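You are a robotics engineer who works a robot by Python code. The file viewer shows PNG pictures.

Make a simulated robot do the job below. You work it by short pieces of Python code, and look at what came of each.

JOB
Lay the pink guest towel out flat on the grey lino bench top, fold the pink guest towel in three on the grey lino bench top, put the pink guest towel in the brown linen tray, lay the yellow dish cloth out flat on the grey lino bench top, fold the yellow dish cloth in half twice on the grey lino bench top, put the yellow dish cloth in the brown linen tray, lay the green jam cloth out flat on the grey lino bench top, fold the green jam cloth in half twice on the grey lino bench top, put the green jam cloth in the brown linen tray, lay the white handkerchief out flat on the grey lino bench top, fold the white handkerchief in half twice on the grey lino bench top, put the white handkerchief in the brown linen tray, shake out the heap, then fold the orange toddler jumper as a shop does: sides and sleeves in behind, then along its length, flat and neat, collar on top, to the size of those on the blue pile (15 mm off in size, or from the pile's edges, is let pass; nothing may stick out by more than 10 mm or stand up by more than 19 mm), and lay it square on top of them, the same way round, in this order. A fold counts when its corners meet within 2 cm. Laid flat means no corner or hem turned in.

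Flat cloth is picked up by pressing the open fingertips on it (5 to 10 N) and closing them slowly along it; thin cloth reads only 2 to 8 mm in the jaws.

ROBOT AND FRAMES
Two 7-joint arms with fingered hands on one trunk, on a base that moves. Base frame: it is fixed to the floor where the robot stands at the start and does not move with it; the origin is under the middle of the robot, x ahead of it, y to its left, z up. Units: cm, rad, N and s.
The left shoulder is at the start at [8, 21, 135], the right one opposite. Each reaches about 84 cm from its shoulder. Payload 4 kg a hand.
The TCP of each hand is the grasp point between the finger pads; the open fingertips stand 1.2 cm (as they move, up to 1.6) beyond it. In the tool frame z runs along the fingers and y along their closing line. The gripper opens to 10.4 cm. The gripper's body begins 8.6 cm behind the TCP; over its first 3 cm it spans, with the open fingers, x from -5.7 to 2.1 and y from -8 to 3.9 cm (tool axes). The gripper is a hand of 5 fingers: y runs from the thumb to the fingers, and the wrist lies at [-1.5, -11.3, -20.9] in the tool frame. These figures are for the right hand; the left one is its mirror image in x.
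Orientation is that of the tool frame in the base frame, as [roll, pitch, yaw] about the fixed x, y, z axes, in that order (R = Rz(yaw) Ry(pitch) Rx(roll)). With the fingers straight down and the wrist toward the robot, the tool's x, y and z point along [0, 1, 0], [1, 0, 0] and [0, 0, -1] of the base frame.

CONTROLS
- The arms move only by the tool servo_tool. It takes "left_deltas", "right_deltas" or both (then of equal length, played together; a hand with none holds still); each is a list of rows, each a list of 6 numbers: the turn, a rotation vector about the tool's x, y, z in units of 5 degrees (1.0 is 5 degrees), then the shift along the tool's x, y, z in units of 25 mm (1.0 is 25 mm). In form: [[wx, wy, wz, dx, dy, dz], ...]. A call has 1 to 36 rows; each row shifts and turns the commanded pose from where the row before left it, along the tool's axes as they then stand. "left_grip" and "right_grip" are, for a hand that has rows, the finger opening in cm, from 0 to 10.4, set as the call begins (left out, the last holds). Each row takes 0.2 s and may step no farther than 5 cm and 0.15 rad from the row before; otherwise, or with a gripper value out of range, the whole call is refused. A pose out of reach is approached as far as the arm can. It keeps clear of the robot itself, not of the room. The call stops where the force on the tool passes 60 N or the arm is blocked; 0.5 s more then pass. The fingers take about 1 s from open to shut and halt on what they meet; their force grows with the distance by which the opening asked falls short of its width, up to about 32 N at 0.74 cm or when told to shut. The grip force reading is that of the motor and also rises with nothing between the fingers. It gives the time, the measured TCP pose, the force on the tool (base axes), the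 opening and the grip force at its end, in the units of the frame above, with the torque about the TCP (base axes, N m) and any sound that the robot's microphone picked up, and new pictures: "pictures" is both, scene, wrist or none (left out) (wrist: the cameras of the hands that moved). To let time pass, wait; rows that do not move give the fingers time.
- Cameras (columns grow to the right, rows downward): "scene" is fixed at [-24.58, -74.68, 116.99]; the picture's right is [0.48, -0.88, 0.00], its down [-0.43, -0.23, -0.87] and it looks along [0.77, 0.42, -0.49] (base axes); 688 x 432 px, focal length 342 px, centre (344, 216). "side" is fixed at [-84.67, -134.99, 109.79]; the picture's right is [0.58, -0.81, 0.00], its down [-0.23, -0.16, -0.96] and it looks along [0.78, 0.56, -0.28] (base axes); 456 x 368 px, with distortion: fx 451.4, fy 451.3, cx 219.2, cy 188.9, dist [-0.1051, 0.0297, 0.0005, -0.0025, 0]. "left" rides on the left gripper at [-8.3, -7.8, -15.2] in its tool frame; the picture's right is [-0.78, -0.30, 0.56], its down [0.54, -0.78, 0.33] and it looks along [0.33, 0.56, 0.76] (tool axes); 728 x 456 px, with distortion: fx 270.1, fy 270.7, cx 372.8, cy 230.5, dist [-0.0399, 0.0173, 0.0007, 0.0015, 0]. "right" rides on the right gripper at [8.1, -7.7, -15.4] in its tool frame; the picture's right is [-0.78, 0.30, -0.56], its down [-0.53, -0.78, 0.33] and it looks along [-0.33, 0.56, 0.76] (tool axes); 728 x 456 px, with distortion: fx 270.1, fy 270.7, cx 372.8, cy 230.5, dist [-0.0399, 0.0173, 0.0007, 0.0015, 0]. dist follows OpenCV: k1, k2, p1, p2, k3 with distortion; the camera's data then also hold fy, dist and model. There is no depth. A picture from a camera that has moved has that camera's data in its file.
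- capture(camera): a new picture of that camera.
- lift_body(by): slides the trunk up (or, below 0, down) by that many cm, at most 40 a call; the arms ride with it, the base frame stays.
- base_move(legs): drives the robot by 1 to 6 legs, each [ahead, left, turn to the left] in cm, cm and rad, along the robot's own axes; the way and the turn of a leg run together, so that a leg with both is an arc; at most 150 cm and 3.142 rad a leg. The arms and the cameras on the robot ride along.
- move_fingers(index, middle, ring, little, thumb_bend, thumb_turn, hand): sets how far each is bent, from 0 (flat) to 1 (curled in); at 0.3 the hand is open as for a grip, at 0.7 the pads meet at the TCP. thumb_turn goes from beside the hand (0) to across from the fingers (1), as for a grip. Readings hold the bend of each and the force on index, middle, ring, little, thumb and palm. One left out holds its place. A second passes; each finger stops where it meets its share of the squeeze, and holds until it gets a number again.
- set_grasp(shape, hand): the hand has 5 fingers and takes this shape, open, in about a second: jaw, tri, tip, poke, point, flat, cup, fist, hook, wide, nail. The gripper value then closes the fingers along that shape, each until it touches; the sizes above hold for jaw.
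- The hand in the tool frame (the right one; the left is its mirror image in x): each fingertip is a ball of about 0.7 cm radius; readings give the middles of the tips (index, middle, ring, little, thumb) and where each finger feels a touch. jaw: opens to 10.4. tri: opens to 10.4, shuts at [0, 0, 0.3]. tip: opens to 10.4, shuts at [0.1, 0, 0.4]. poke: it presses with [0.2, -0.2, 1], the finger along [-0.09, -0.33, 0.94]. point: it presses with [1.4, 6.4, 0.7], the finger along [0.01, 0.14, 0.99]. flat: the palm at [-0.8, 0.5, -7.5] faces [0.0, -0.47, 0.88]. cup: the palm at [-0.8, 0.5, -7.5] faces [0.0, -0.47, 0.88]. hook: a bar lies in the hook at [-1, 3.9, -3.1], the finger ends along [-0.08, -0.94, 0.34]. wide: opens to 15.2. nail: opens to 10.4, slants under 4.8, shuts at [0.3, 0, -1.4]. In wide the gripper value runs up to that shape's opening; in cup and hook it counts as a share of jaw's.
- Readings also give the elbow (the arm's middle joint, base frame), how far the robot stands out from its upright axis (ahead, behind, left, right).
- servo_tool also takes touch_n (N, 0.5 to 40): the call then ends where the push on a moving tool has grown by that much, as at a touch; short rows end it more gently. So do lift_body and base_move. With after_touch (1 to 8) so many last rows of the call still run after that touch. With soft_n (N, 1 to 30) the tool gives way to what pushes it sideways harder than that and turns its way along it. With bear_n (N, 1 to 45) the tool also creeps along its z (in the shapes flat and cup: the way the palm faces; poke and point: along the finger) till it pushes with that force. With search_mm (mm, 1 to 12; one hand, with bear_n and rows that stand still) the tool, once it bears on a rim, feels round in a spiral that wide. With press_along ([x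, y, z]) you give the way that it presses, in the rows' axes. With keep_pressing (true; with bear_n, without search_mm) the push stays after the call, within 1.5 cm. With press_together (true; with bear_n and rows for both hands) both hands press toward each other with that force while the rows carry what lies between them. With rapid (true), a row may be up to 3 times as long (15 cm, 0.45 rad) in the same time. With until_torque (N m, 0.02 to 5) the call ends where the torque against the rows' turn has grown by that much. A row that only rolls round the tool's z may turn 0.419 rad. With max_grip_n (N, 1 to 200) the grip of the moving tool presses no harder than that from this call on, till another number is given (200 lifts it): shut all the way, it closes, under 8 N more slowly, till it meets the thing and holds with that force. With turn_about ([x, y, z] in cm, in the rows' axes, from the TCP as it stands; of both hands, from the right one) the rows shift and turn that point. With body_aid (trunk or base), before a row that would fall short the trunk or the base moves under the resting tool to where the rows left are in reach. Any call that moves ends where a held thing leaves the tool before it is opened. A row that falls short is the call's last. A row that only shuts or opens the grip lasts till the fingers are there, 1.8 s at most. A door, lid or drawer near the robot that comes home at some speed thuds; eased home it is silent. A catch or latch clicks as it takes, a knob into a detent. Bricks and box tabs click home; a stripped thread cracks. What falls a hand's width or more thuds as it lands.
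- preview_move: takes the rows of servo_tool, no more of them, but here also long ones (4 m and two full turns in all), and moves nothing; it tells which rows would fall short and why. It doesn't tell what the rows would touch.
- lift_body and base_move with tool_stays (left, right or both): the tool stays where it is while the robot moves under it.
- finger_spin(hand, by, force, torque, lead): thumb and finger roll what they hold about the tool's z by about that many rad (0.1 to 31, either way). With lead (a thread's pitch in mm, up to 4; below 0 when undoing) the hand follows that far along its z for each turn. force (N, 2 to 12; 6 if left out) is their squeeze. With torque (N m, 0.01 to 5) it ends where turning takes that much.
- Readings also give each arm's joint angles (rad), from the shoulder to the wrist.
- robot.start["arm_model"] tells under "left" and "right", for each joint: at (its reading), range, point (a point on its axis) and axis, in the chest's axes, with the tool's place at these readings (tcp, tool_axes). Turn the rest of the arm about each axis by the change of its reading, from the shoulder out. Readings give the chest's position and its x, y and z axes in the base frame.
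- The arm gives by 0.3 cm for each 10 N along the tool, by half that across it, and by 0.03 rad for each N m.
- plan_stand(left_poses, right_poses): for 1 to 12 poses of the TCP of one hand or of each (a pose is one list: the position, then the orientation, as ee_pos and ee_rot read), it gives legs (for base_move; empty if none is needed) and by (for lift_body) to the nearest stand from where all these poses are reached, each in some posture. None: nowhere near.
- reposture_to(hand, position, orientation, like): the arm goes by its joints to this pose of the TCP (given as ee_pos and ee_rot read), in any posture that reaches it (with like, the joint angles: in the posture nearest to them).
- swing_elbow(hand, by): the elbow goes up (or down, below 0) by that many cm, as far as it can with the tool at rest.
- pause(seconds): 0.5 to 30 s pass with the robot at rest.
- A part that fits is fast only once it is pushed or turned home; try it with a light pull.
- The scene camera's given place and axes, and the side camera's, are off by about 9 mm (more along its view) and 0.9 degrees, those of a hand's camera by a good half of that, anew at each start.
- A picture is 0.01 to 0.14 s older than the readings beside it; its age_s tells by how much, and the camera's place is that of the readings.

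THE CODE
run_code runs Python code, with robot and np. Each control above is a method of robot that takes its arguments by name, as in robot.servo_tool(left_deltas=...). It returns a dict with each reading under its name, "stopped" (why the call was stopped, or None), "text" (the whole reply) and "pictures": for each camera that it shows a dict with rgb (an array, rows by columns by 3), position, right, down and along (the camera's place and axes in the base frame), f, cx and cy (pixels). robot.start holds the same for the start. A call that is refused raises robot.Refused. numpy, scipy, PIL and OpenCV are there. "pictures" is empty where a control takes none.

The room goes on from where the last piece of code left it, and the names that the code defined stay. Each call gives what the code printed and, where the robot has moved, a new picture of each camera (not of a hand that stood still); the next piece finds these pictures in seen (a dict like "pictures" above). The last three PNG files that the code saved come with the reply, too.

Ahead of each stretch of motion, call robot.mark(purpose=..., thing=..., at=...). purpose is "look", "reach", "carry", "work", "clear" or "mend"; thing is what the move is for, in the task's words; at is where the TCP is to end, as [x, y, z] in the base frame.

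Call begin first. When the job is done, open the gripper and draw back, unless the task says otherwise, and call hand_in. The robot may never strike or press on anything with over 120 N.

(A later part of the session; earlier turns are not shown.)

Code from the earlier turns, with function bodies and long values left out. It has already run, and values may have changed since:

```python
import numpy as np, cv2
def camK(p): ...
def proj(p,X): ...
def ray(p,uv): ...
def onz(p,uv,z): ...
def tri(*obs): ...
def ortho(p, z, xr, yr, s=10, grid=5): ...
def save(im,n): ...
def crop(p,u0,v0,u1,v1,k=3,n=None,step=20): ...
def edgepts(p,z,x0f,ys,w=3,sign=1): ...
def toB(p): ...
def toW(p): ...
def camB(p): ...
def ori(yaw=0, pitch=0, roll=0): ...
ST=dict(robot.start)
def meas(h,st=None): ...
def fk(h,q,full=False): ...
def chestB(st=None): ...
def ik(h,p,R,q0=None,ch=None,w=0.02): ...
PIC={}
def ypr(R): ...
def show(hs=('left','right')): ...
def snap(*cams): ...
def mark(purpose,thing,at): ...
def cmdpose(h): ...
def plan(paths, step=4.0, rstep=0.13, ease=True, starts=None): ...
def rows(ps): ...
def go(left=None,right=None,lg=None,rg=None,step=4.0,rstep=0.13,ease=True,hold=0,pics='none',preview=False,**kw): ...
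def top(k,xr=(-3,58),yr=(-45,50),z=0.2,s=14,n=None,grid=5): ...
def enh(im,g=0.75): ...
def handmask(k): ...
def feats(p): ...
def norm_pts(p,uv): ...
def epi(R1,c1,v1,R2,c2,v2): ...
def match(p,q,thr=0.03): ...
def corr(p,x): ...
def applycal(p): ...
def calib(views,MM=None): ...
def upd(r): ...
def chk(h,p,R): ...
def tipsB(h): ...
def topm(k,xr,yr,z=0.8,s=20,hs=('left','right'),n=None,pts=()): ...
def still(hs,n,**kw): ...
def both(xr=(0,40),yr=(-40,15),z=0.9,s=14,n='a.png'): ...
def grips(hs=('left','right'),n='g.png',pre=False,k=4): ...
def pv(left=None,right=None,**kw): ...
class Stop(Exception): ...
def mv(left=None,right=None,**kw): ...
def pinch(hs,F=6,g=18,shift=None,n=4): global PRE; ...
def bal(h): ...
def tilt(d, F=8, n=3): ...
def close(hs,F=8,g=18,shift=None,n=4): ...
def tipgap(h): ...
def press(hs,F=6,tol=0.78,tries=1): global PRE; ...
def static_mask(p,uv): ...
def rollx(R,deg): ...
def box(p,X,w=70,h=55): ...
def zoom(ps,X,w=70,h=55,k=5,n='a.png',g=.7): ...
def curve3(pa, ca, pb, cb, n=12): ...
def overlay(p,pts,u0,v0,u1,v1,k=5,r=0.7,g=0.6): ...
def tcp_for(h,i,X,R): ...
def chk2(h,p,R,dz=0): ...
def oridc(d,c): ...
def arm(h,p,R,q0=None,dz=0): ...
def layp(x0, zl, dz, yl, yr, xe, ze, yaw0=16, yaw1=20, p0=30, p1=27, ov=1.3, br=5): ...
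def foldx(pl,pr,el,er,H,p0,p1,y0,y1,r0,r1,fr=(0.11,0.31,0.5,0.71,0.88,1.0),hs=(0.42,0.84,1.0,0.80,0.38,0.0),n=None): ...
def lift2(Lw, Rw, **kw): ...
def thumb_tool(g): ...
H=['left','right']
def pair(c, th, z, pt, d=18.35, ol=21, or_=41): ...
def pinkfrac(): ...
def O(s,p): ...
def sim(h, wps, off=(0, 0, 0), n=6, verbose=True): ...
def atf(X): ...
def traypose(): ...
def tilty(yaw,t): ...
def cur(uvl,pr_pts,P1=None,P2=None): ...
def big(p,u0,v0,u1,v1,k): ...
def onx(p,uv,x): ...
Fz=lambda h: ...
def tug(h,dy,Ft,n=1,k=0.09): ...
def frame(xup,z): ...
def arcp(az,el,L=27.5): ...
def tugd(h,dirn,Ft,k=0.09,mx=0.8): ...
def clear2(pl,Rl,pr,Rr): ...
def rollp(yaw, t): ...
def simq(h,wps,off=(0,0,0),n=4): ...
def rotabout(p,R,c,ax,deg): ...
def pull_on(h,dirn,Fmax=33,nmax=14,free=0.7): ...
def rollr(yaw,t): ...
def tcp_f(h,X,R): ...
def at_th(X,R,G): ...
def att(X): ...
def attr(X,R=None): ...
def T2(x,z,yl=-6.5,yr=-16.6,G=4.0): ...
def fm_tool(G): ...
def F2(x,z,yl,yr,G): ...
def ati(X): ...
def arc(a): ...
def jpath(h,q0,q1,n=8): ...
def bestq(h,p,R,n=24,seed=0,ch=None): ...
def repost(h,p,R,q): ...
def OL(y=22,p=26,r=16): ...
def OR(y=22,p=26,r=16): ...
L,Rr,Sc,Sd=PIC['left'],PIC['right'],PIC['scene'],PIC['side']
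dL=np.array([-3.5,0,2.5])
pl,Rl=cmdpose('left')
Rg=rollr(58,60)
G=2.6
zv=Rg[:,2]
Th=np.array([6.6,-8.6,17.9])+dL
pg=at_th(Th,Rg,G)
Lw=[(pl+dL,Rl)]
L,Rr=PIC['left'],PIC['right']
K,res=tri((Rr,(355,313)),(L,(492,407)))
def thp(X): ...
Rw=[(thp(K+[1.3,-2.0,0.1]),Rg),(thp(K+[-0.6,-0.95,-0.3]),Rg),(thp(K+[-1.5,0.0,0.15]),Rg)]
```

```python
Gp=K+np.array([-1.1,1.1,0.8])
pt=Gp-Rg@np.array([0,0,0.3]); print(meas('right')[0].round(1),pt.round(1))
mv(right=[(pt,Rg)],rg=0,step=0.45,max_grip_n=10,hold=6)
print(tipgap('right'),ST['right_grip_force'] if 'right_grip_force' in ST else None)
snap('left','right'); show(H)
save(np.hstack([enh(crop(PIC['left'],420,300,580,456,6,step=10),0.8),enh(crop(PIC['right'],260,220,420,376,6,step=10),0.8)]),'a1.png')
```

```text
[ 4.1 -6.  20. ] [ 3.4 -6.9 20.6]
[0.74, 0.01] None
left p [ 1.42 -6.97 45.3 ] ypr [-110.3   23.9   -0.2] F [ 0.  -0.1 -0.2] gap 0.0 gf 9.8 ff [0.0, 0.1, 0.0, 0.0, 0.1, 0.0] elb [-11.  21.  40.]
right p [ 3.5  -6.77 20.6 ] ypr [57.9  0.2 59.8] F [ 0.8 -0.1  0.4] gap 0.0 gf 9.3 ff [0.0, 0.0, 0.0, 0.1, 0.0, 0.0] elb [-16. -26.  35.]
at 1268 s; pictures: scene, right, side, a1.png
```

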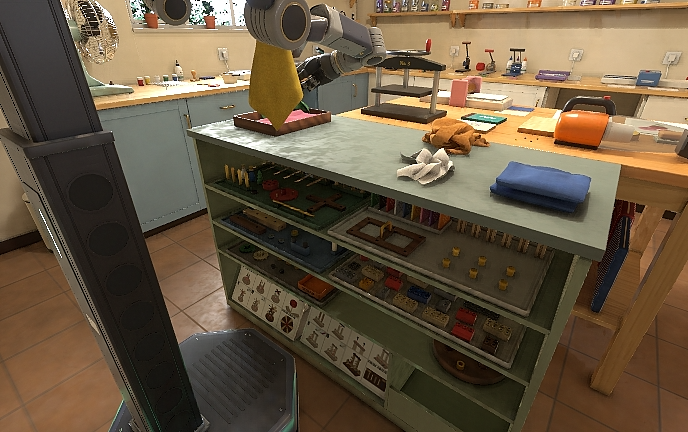

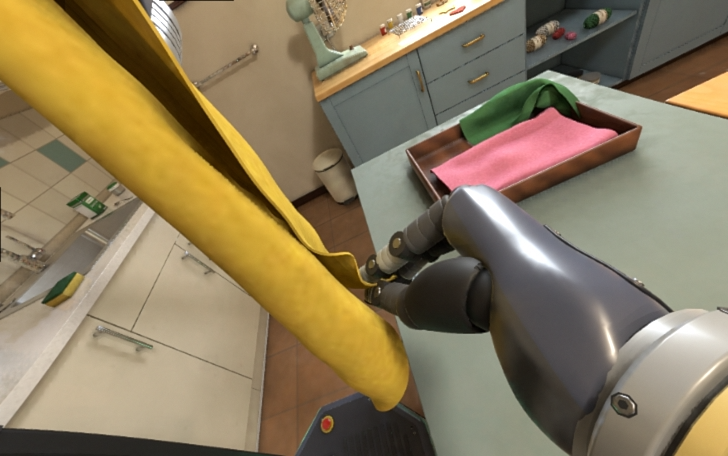

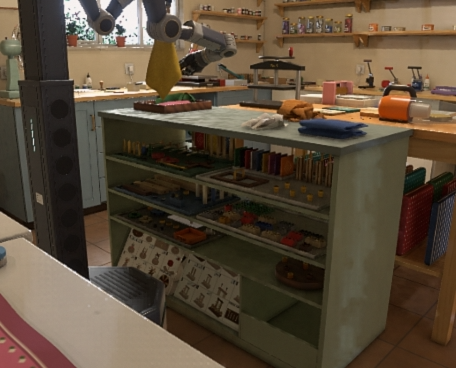

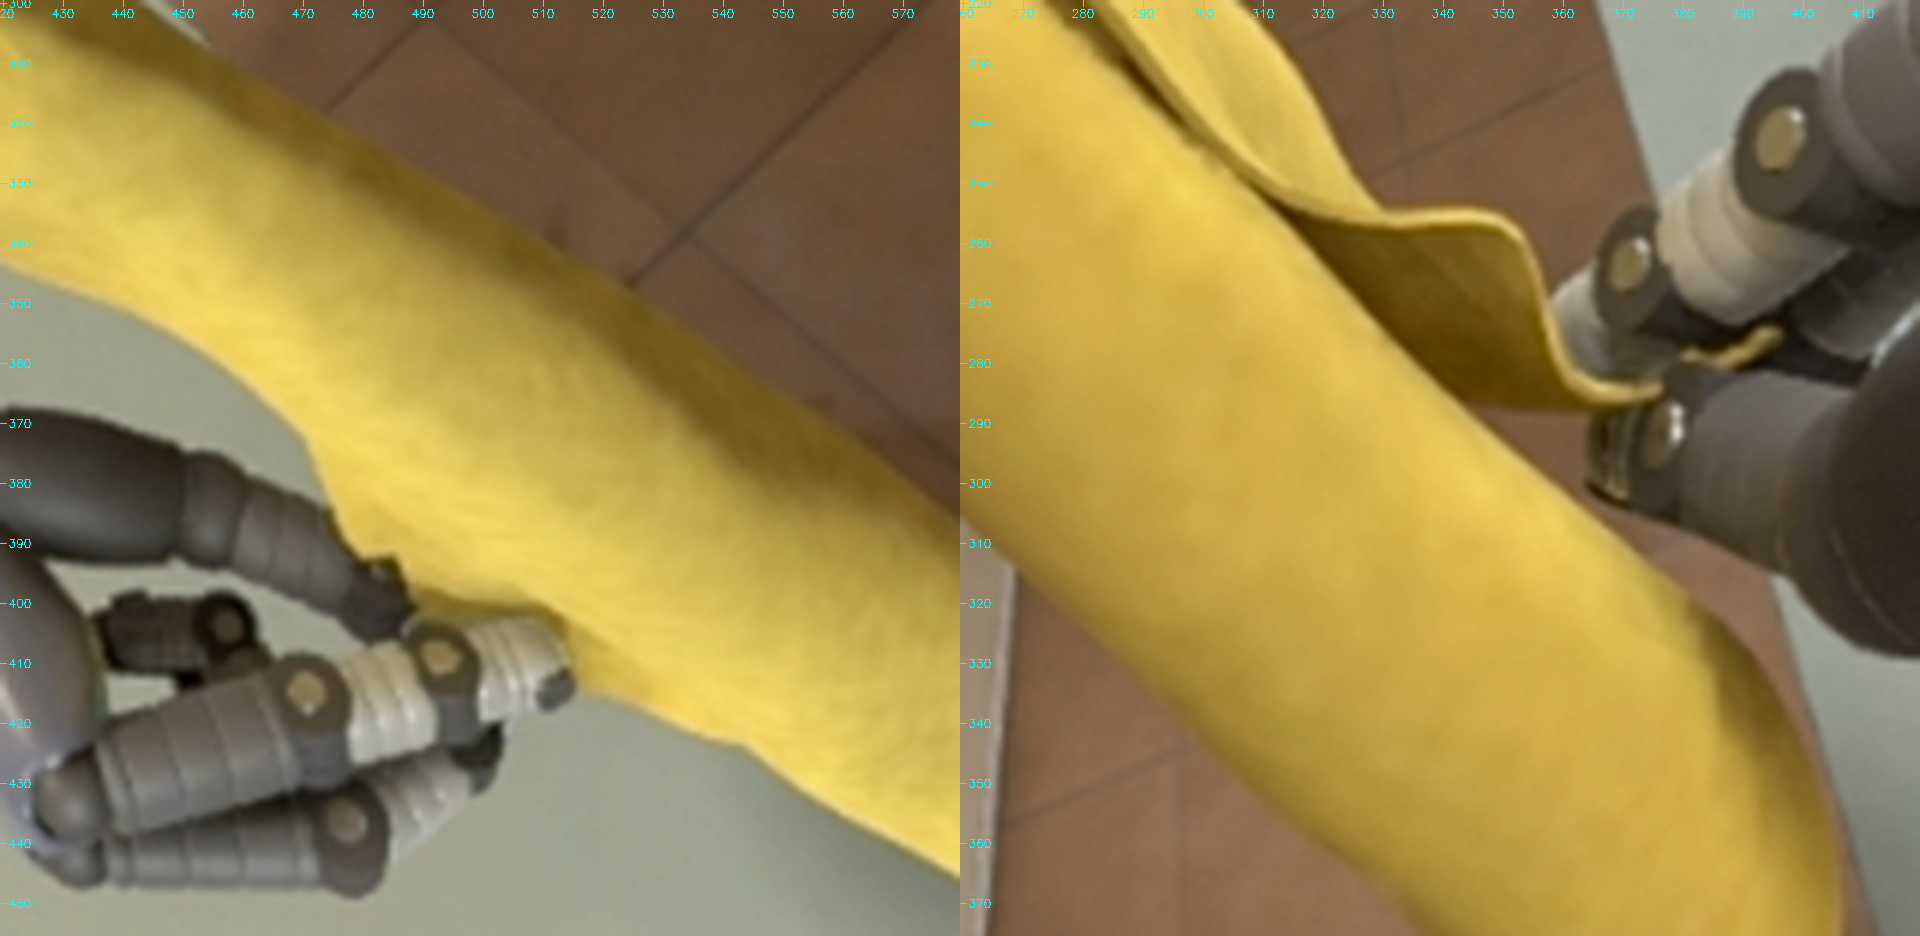

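```python
pl=meas('left')[0]; pr=meas('right')[0]
Lw=[];Rw=[]
mid0=(pl+pr)/2; mid1=np.array([5.2,-19,40.5])
for f,a,ol,orr in ((0.25,22,ori(-106,20),rollr(62,50)),(0.5,45,ori(-100,16),rollr(70,36)),(0.75,68,ori(-95,12),ori(76,3,20)),(1.0,92,ori(-90,8),ori(82,6,6))):
    m=mid0+(mid1-mid0)*f; d=np.array([np.sin(np.radians(a)),0,-np.cos(np.radians(a))])*(24.0 if f<1 else 24.6)/2
    Lw.append((m-d,ol)); Rw.append((m+d,orr))
print([p.round(1) for p,_ in Lw],[p.round(1) for p,_ in Rw])
cl=[round(clear2(p,R,q,Q)[0],1) for (p,R),(q,Q) in zip(Lw,Rw)]; print(cl,simq('left',Lw),simq('right',Rw),pv(Lw,Rw))
```

```text
[array([-1.4, -9.9, 46. ]), array([ -4.7, -12.9,  45.2]), array([ -6.6, -16. ,  43.1]), array([ -7.1, -19. ,  40.1])] [array([ 7.6, -9.9, 23.7]), array([ 12.3, -12.9,  28.2]), array([ 15.6, -16. ,  34.1]), array([ 17.5, -19. ,  40.9])]
[np.float64(11.1), np.float64(10.7), np.float64(10.7), np.float64(12.0)] (0.0, np.float64(0.21), array([-12.,  16.,  38.]), array([ 0.07,  0.72, -0.87,  1.94,  1.  , -1.55, -0.27])) (0.0, np.float64(0.02), array([ -6., -30.,  44.]), array([ 0.03,  1.02,  0.09,  1.06,  0.76, -1.99, -1.12])) True
at 1270 s; pictures: scene, side
```

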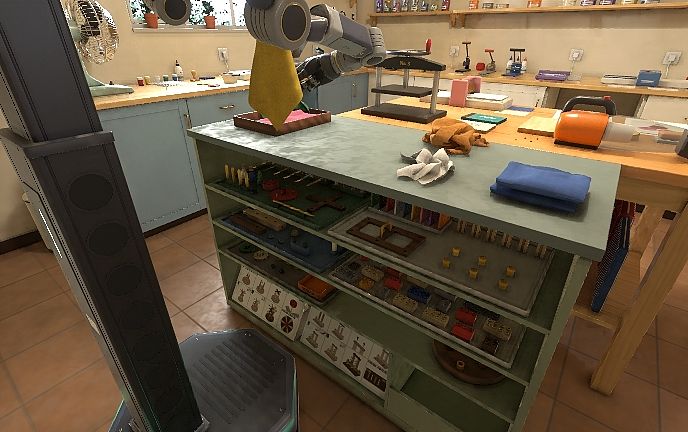

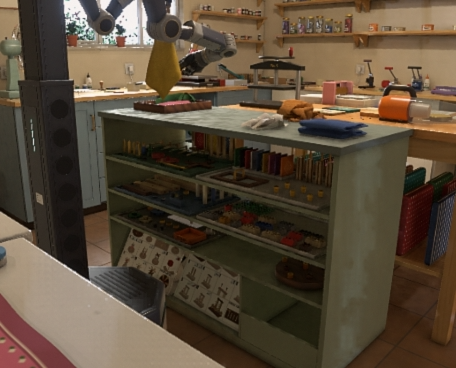

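```python
Lw=[];Rw=[]
mid1=np.array([5.2,-17,38.5])
for f,a,ol,orr in ((0.25,22,ori(-106,20),rollr(62,50)),(0.5,45,ori(-100,16),rollr(70,36)),(0.75,68,ori(-95,12),ori(74,5,20)),(1.0,92,ori(-90,8),ori(78,8,4))):
    m=mid0+(mid1-mid0)*f; d=np.array([np.sin(np.radians(a)),0,-np.cos(np.radians(a))])*(24.0 if f<1 else 24.6)/2
    Lw.append((m-d,ol)); Rw.append((m+d,orr))
mark('mend','yellow dish cloth',Rw[-1][0])
lift2(Lw,Rw,step=3.0)
upd(robot.pause(seconds=0.8))
show(H); print(tipgap('left'),tipgap('right')); snap('left','right','scene','side')
save(np.hstack([enh(crop(PIC['scene'],260,0,400,160,6,step=10),0.8),enh(crop(PIC['side'],140,0,250,120,8,step=10),0.8)]),'a1.png')
```

```text
left p [ -7.06 -17.01  38.18] ypr [-90.    7.9   0.3] F [ 2.3 -0.4 -0.1] gap 0.0 gf 10.2 ff [0.0, 0.1, 0.0, 0.1, 0.0, 0.1] elb [-14.  18.  37.]
right p [ 17.39 -17.07  38.94] ypr [78.1  8.   3.8] F [-2.8  0.7 -0.5] gap 0.0 gf 10.1 ff [0.0, 0.1, 0.0, 0.0, 0.1, 0.0] elb [ -8. -29.  41.]
[0.98, 0.44] [0.7, -0.03]
at 1275 s; pictures: scene, right, left, side, a1.png
```

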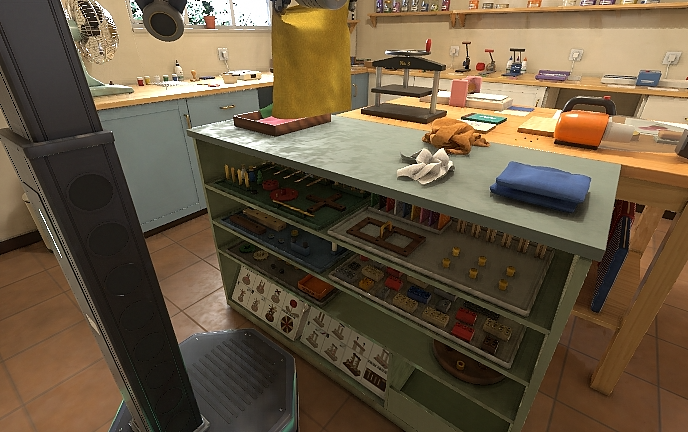

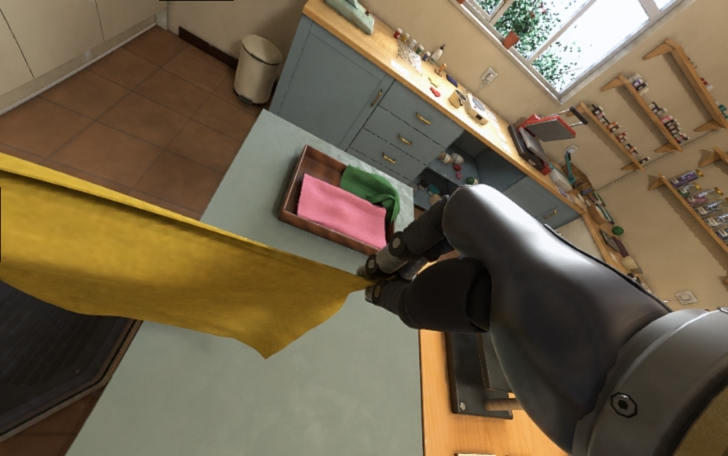

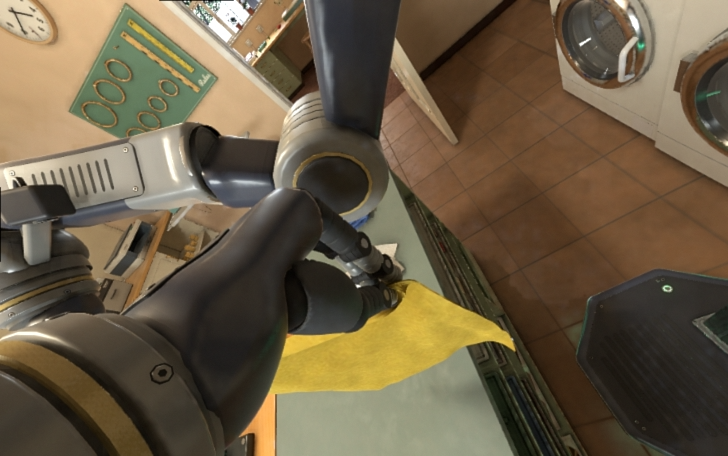

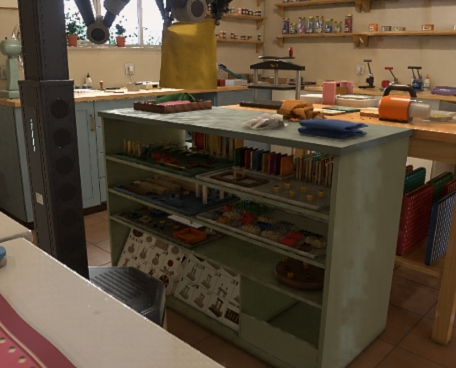

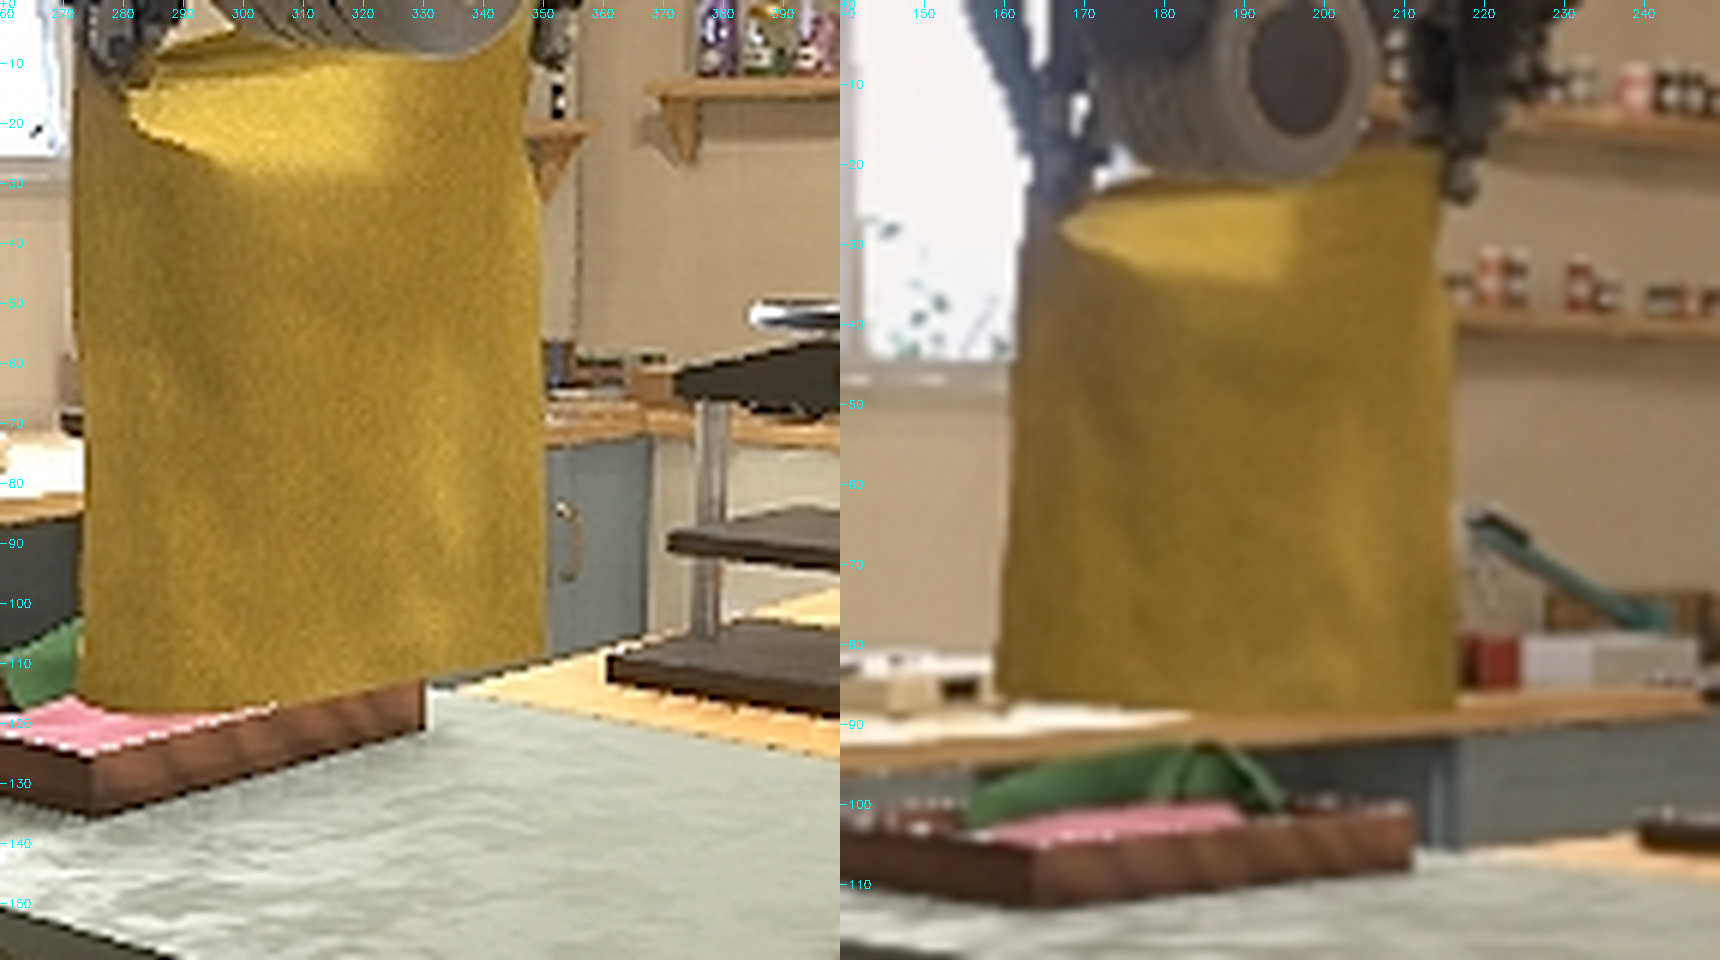

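```python
L,Rr,Sc,Sd=PIC['left'],PIC['right'],PIC['scene'],PIC['side']
print('far',tri((Rr,(266,358)),(Sc,(350,109))),'near',tri((L,(514,351)),(Sc,(273,116))))
print(tri((Rr,(266,358)),(Sd,(216,88))),tri((L,(514,351)),(Sd,(159,87))))
save(np.hstack([enh(crop(PIC['left'],260,240,540,420,3,step=20),0.8),enh(crop(PIC['right'],120,200,400,380,3,step=20),0.8)]),'a1.png')
print(ST['left_elbow'] if 'left_elbow' in ST else [k for k in ST if 'elb' in k])
```

```text
far (array([ 16.59483324, -18.12846835,  11.81977772]), [0.23, 0.23]) near (array([ -9.27530289, -14.12838535,  13.8633463 ]), [0.03, 0.03])
(array([ 16.66166913, -18.1581926 ,  11.58337592]), [0.17, 0.17]) (array([ -9.28089532, -14.15742154,  13.15822759]), [0.11, 0.11])
[38.98, 12.19, 121.59]
at 1275 s; pictures: a1.png
```

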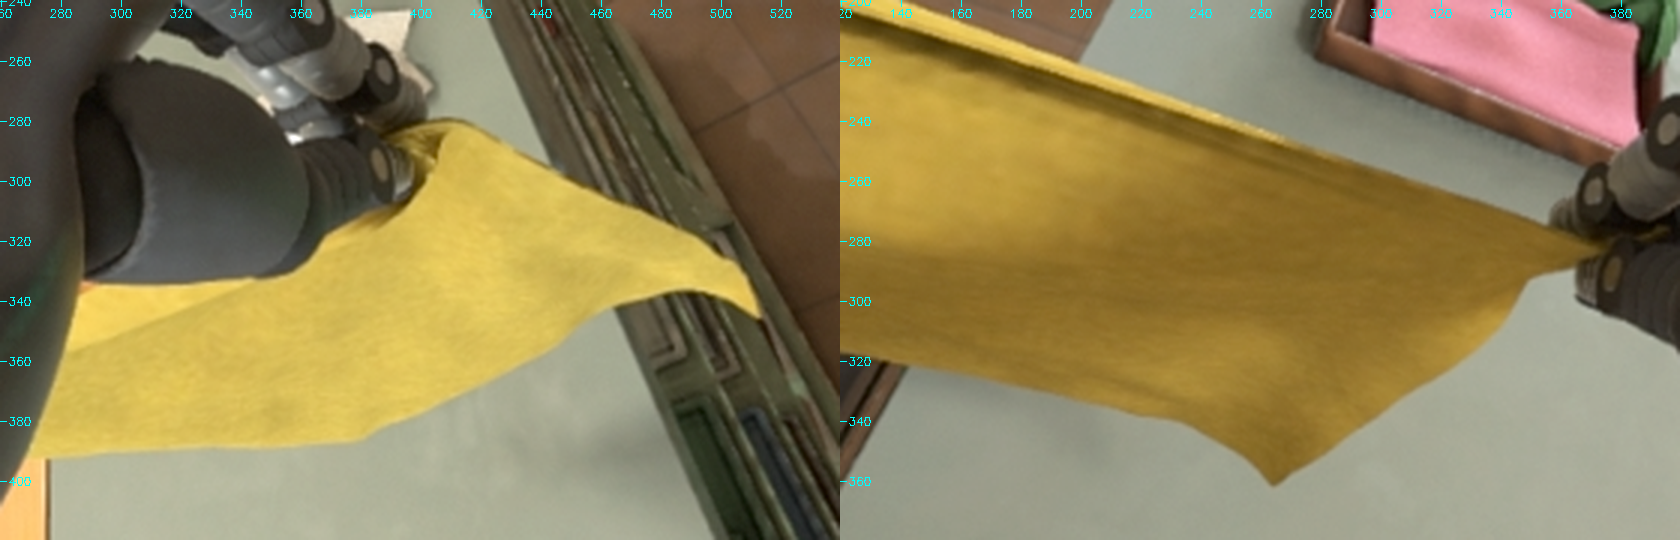

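```python
OLs,ORs=ori(-90,6),ori(80,6,2)
mark('work','yellow dish cloth',[27,0,15])
mv(left=[([-6.2,-18.5,36.6],OLs)],right=[([17.7,-18.5,39.1],ORs)],step=2)
r=upd(robot.base_move(legs=[[9,0,0]])); print(r['stopped'])
r=upd(robot.lift_body(by=-9.5)); print(r['stopped'],chestB()[0])
upd(robot.pause(seconds=0.6)); show(H)
pl,pr=meas('left')[0],meas('right')[0]
def sidelay(pts,xl,xr,dz): return [([xl,y,z-dz],OLs) for y,z in pts],[([xr,y,z],ORs) for y,z in pts]
pts=[(-17.5,28.4),(-15.5,27.0),(-12.3,26.0),(-8,23.2),(-3,18.6),(0.6,14.6)]
Lw,Rw=sidelay(pts,2.9,26.9,2.5)
print(simq('left',Lw),simq('right',Rw),pv(Lw,Rw))
snap('left','right','scene','side'); save(enh(crop(PIC['scene'],270,20,400,180,6,step=10),0.8),'a1.png')
```

```text
None
None [-29.35479553  -8.40494394  52.15      ]
left p [  2.63 -18.45  27.14] ypr [-89.8   5.9  -0.2] F [ 1.9 -0.6  0. ] gap 0.0 gf 9.9 ff [0.0, 0.0, 0.0, 0.1, 0.1, 0.1] elb [-5. 17. 27.]
right p [ 26.61 -18.6   29.57] ypr [80.   6.   2.3] F [-2.1 -0.  -0.5] gap 0.0 gf 10.0 ff [0.1, 0.0, 0.0, 0.0, 0.0, 0.1] elb [  1. -30.  32.]
(0.0, np.float64(0.2), array([-24.,  12.,  22.]), array([ 0.9 , -0.03, -0.83,  1.85,  0.75, -1.81, -1.44])) (0.0, np.float64(0.1), array([ -2., -22.,  31.]), array([-0.33,  0.84,  0.02,  0.79,  0.68, -1.31, -1.14])) True
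at 1283 s; pictures: scene, right, left, side, a1.png
```

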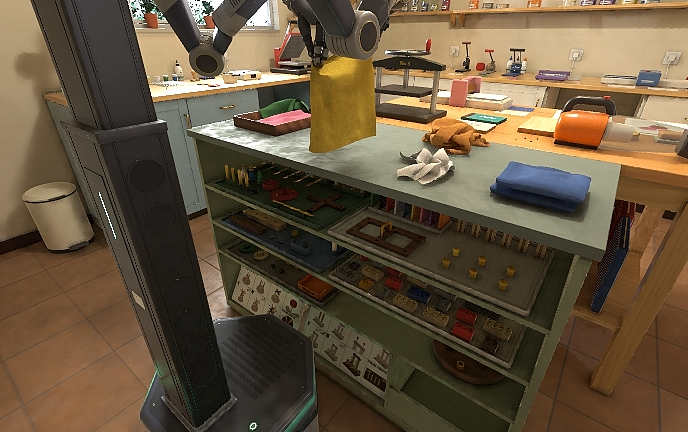

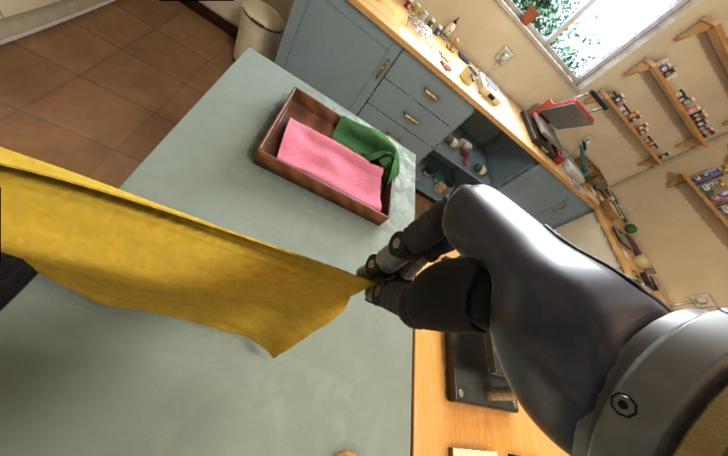

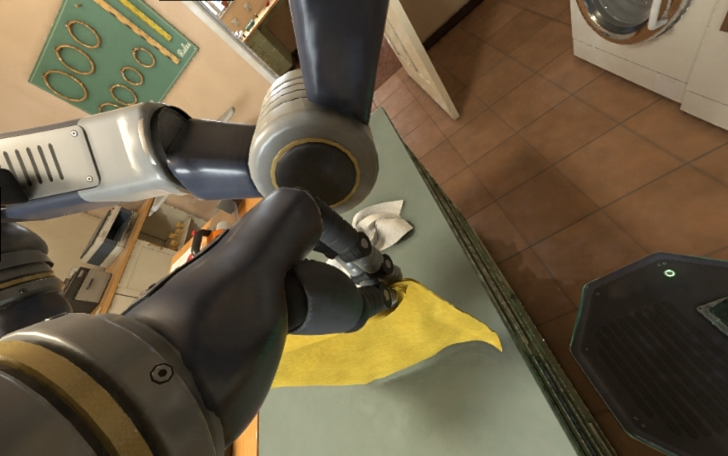

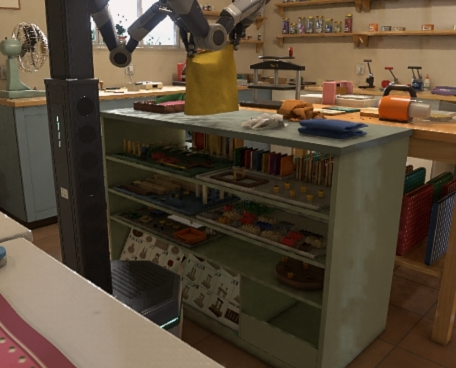

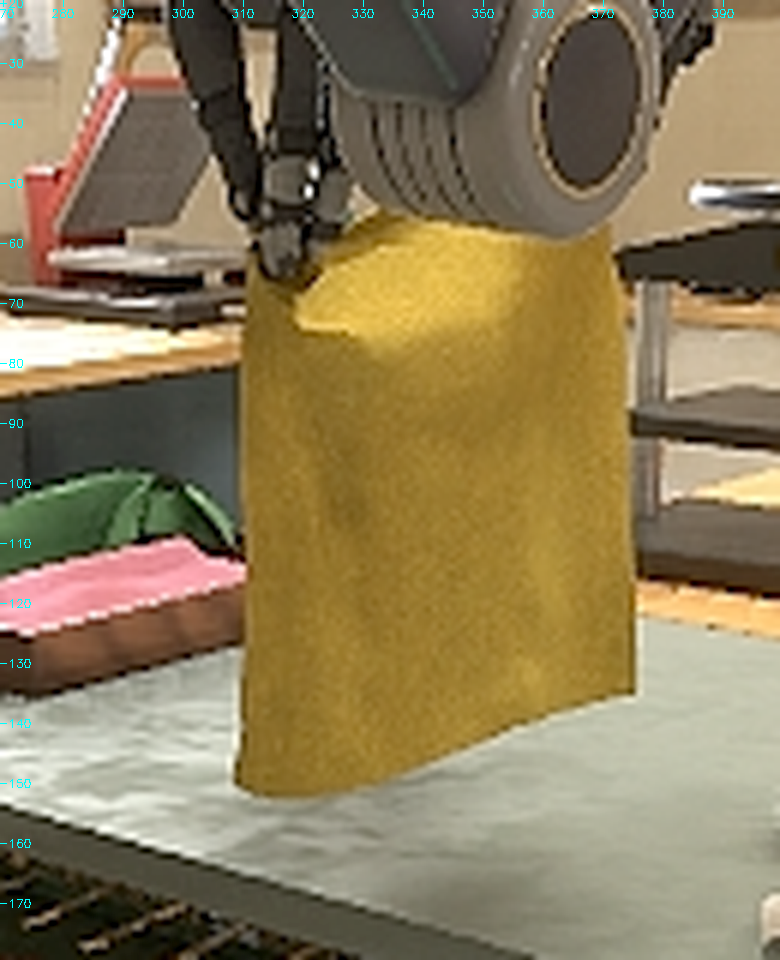

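```python
lift2(Lw,Rw,step=2.4)
upd(robot.pause(seconds=0.5)); show(H)
snap('left','right','scene','side'); both((-5,35),(-25,10),z=0.7,s=24,n='b1.png')
```

```text
left p [ 2.95  0.46 12.1 ] ypr [-89.8   5.9  -0.2] F [ 1.7 -0.3  1.1] gap 0.0 gf 10.2 ff [0.0, 0.0, 0.0, 0.0, 0.1, 0.0] elb [-24.  12.  22.]
right p [26.78  0.71 14.81] ypr [80.1  6.   1.8] F [-1.   0.1  0. ] gap 0.0 gf 10.6 ff [0.0, 0.1, 0.0, 0.0, 0.1, 0.0] elb [ -2. -22.  31.]
at 1287 s; pictures: scene, right, left, side, b1.png
```

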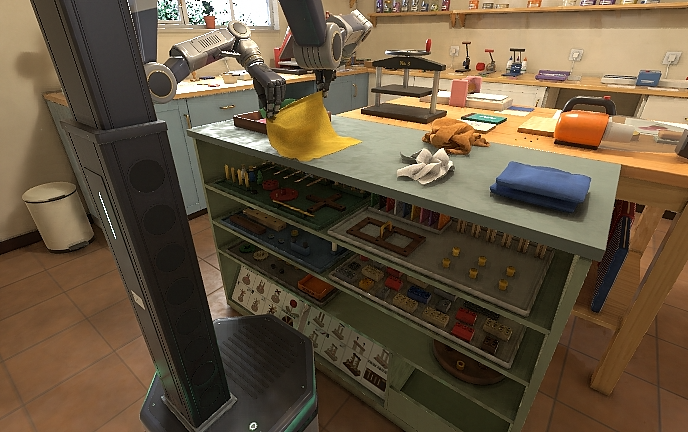

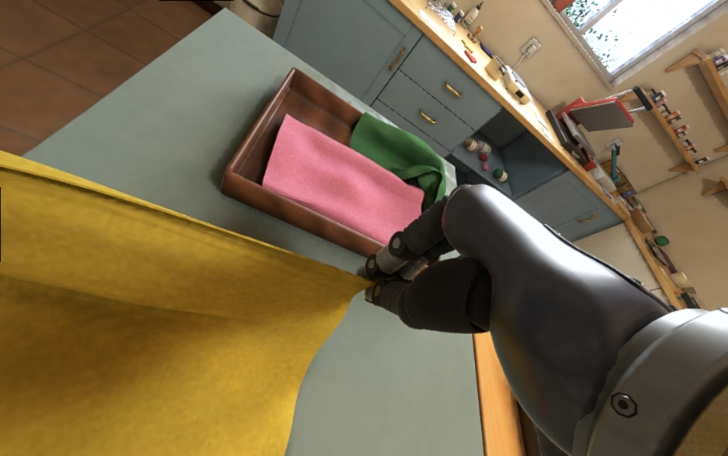

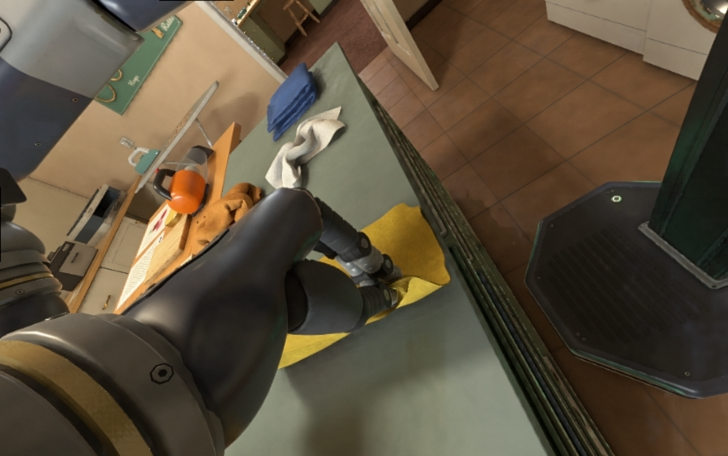

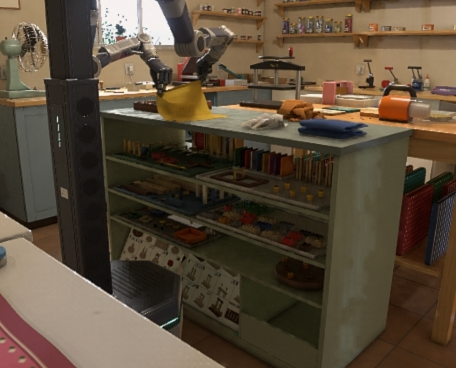

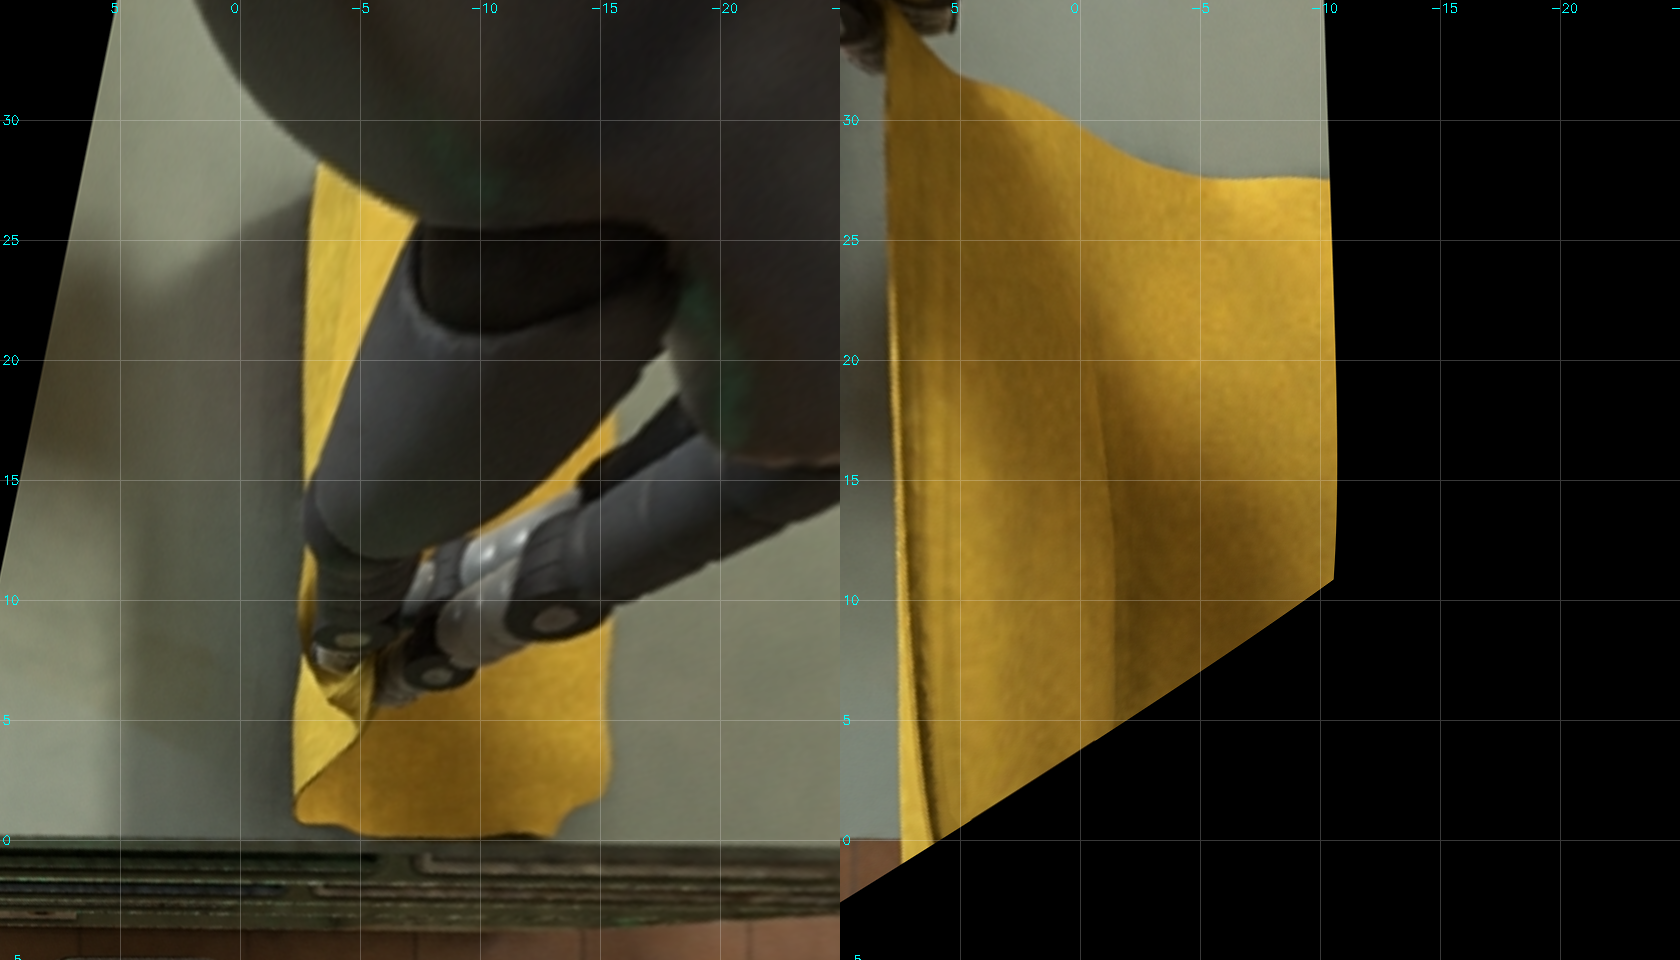

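```python
save(np.hstack([enh(crop(PIC['left'],370,185,460,275,10,step=10),0.8),enh(crop(PIC['scene'],270,110,370,170,10,step=10),0.8).repeat(1,0)[:600] if False else cv2.copyMakeBorder(enh(crop(PIC['scene'],270,110,370,170,10,step=10),0.8),0,300,0,0,0)]),'a1.png')
save(enh(crop(PIC['side'],150,80,240,130,14,step=10),0.8),'b1.png')
```

```text
at 1287 s; pictures: a1.png, b1.png
```

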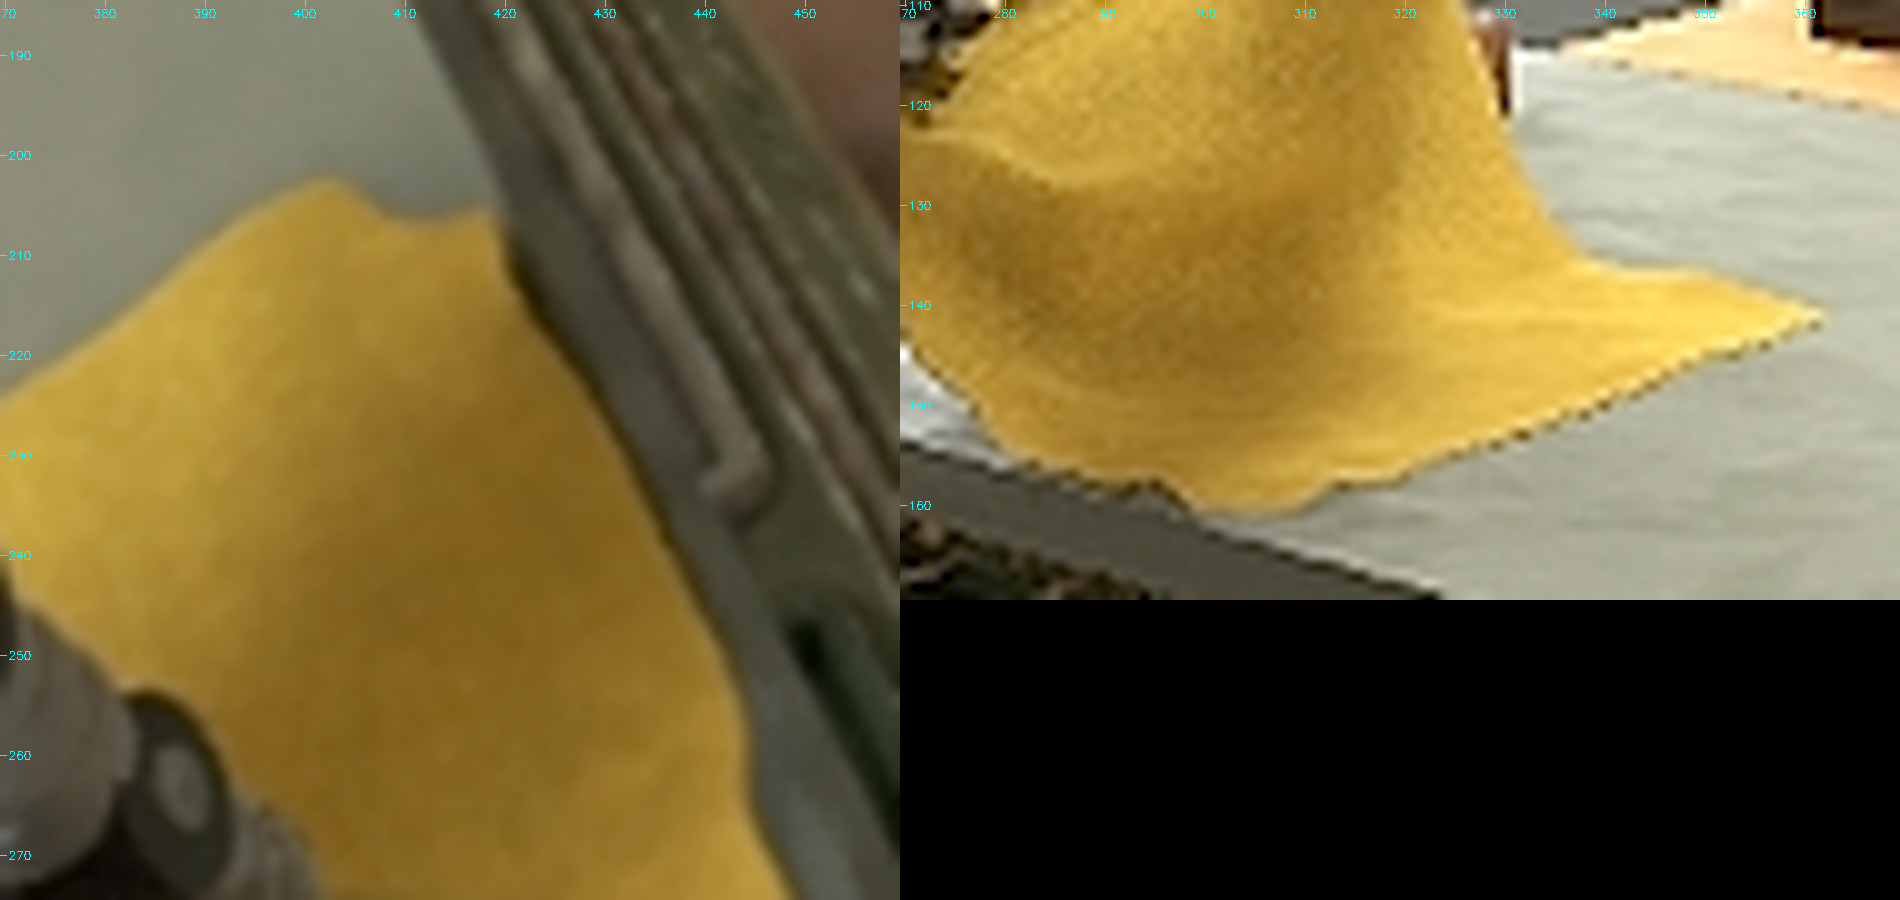

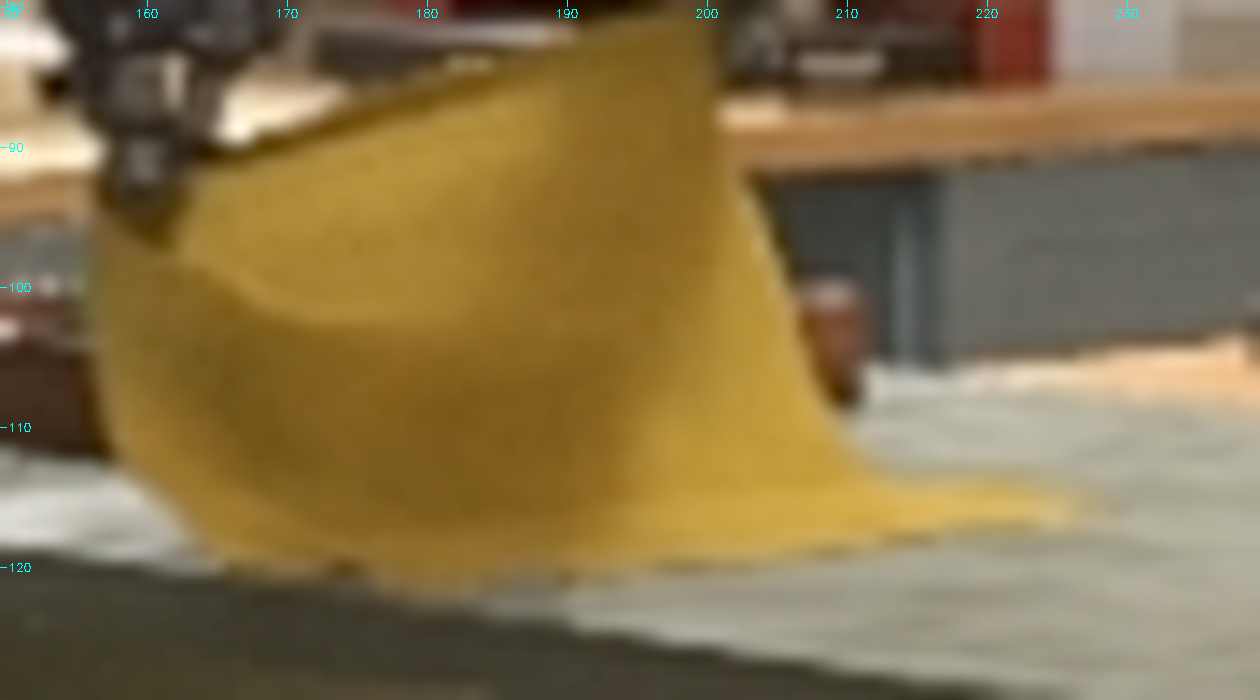

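```python
mark('work','yellow dish cloth',[24,3,15])
Lw=[([1.2,1.6,12.6],OLs),([-0.4,3.0,12.6],OLs),([0.1,3.4,12.4],OLs)]
Rw=[([25.2,1.6,15.1],ORs),([23.6,3.0,15.1],ORs),([24.1,3.4,14.9],ORs)]
lift2(Lw,Rw,step=1.2)
upd(robot.pause(seconds=0.5)); show(H)
snap('left','right','scene','side'); both((-5,35),(-25,10),z=0.7,s=24,n='b1.png')
save(np.hstack([enh(crop(PIC['left'],370,185,460,275,10,step=10),0.8),cv2.copyMakeBorder(enh(crop(PIC['scene'],260,110,360,170,10,step=10),0.8),0,300,0,0,0)]),'a1.png')
```

```text
left p [ 0.02  3.7  12.39] ypr [-89.9   6.4   0.2] F [ 1.7 -0.2  0.7] gap 0.0 gf 10.0 ff [0.0, 0.0, 0.1, 0.1, 0.0, 0.2] elb [-26.   9.  23.]
right p [23.97  3.4  14.75] ypr [80.   6.3  2.1] F [-1.5 -0.4 -1.1] gap 0.0 gf 10.0 ff [0.1, 0.0, 0.0, 0.0, 0.0, 0.1] elb [ -3. -22.  29.]
at 1289 s; pictures: scene, right, left, side, b1.png, a1.png
```

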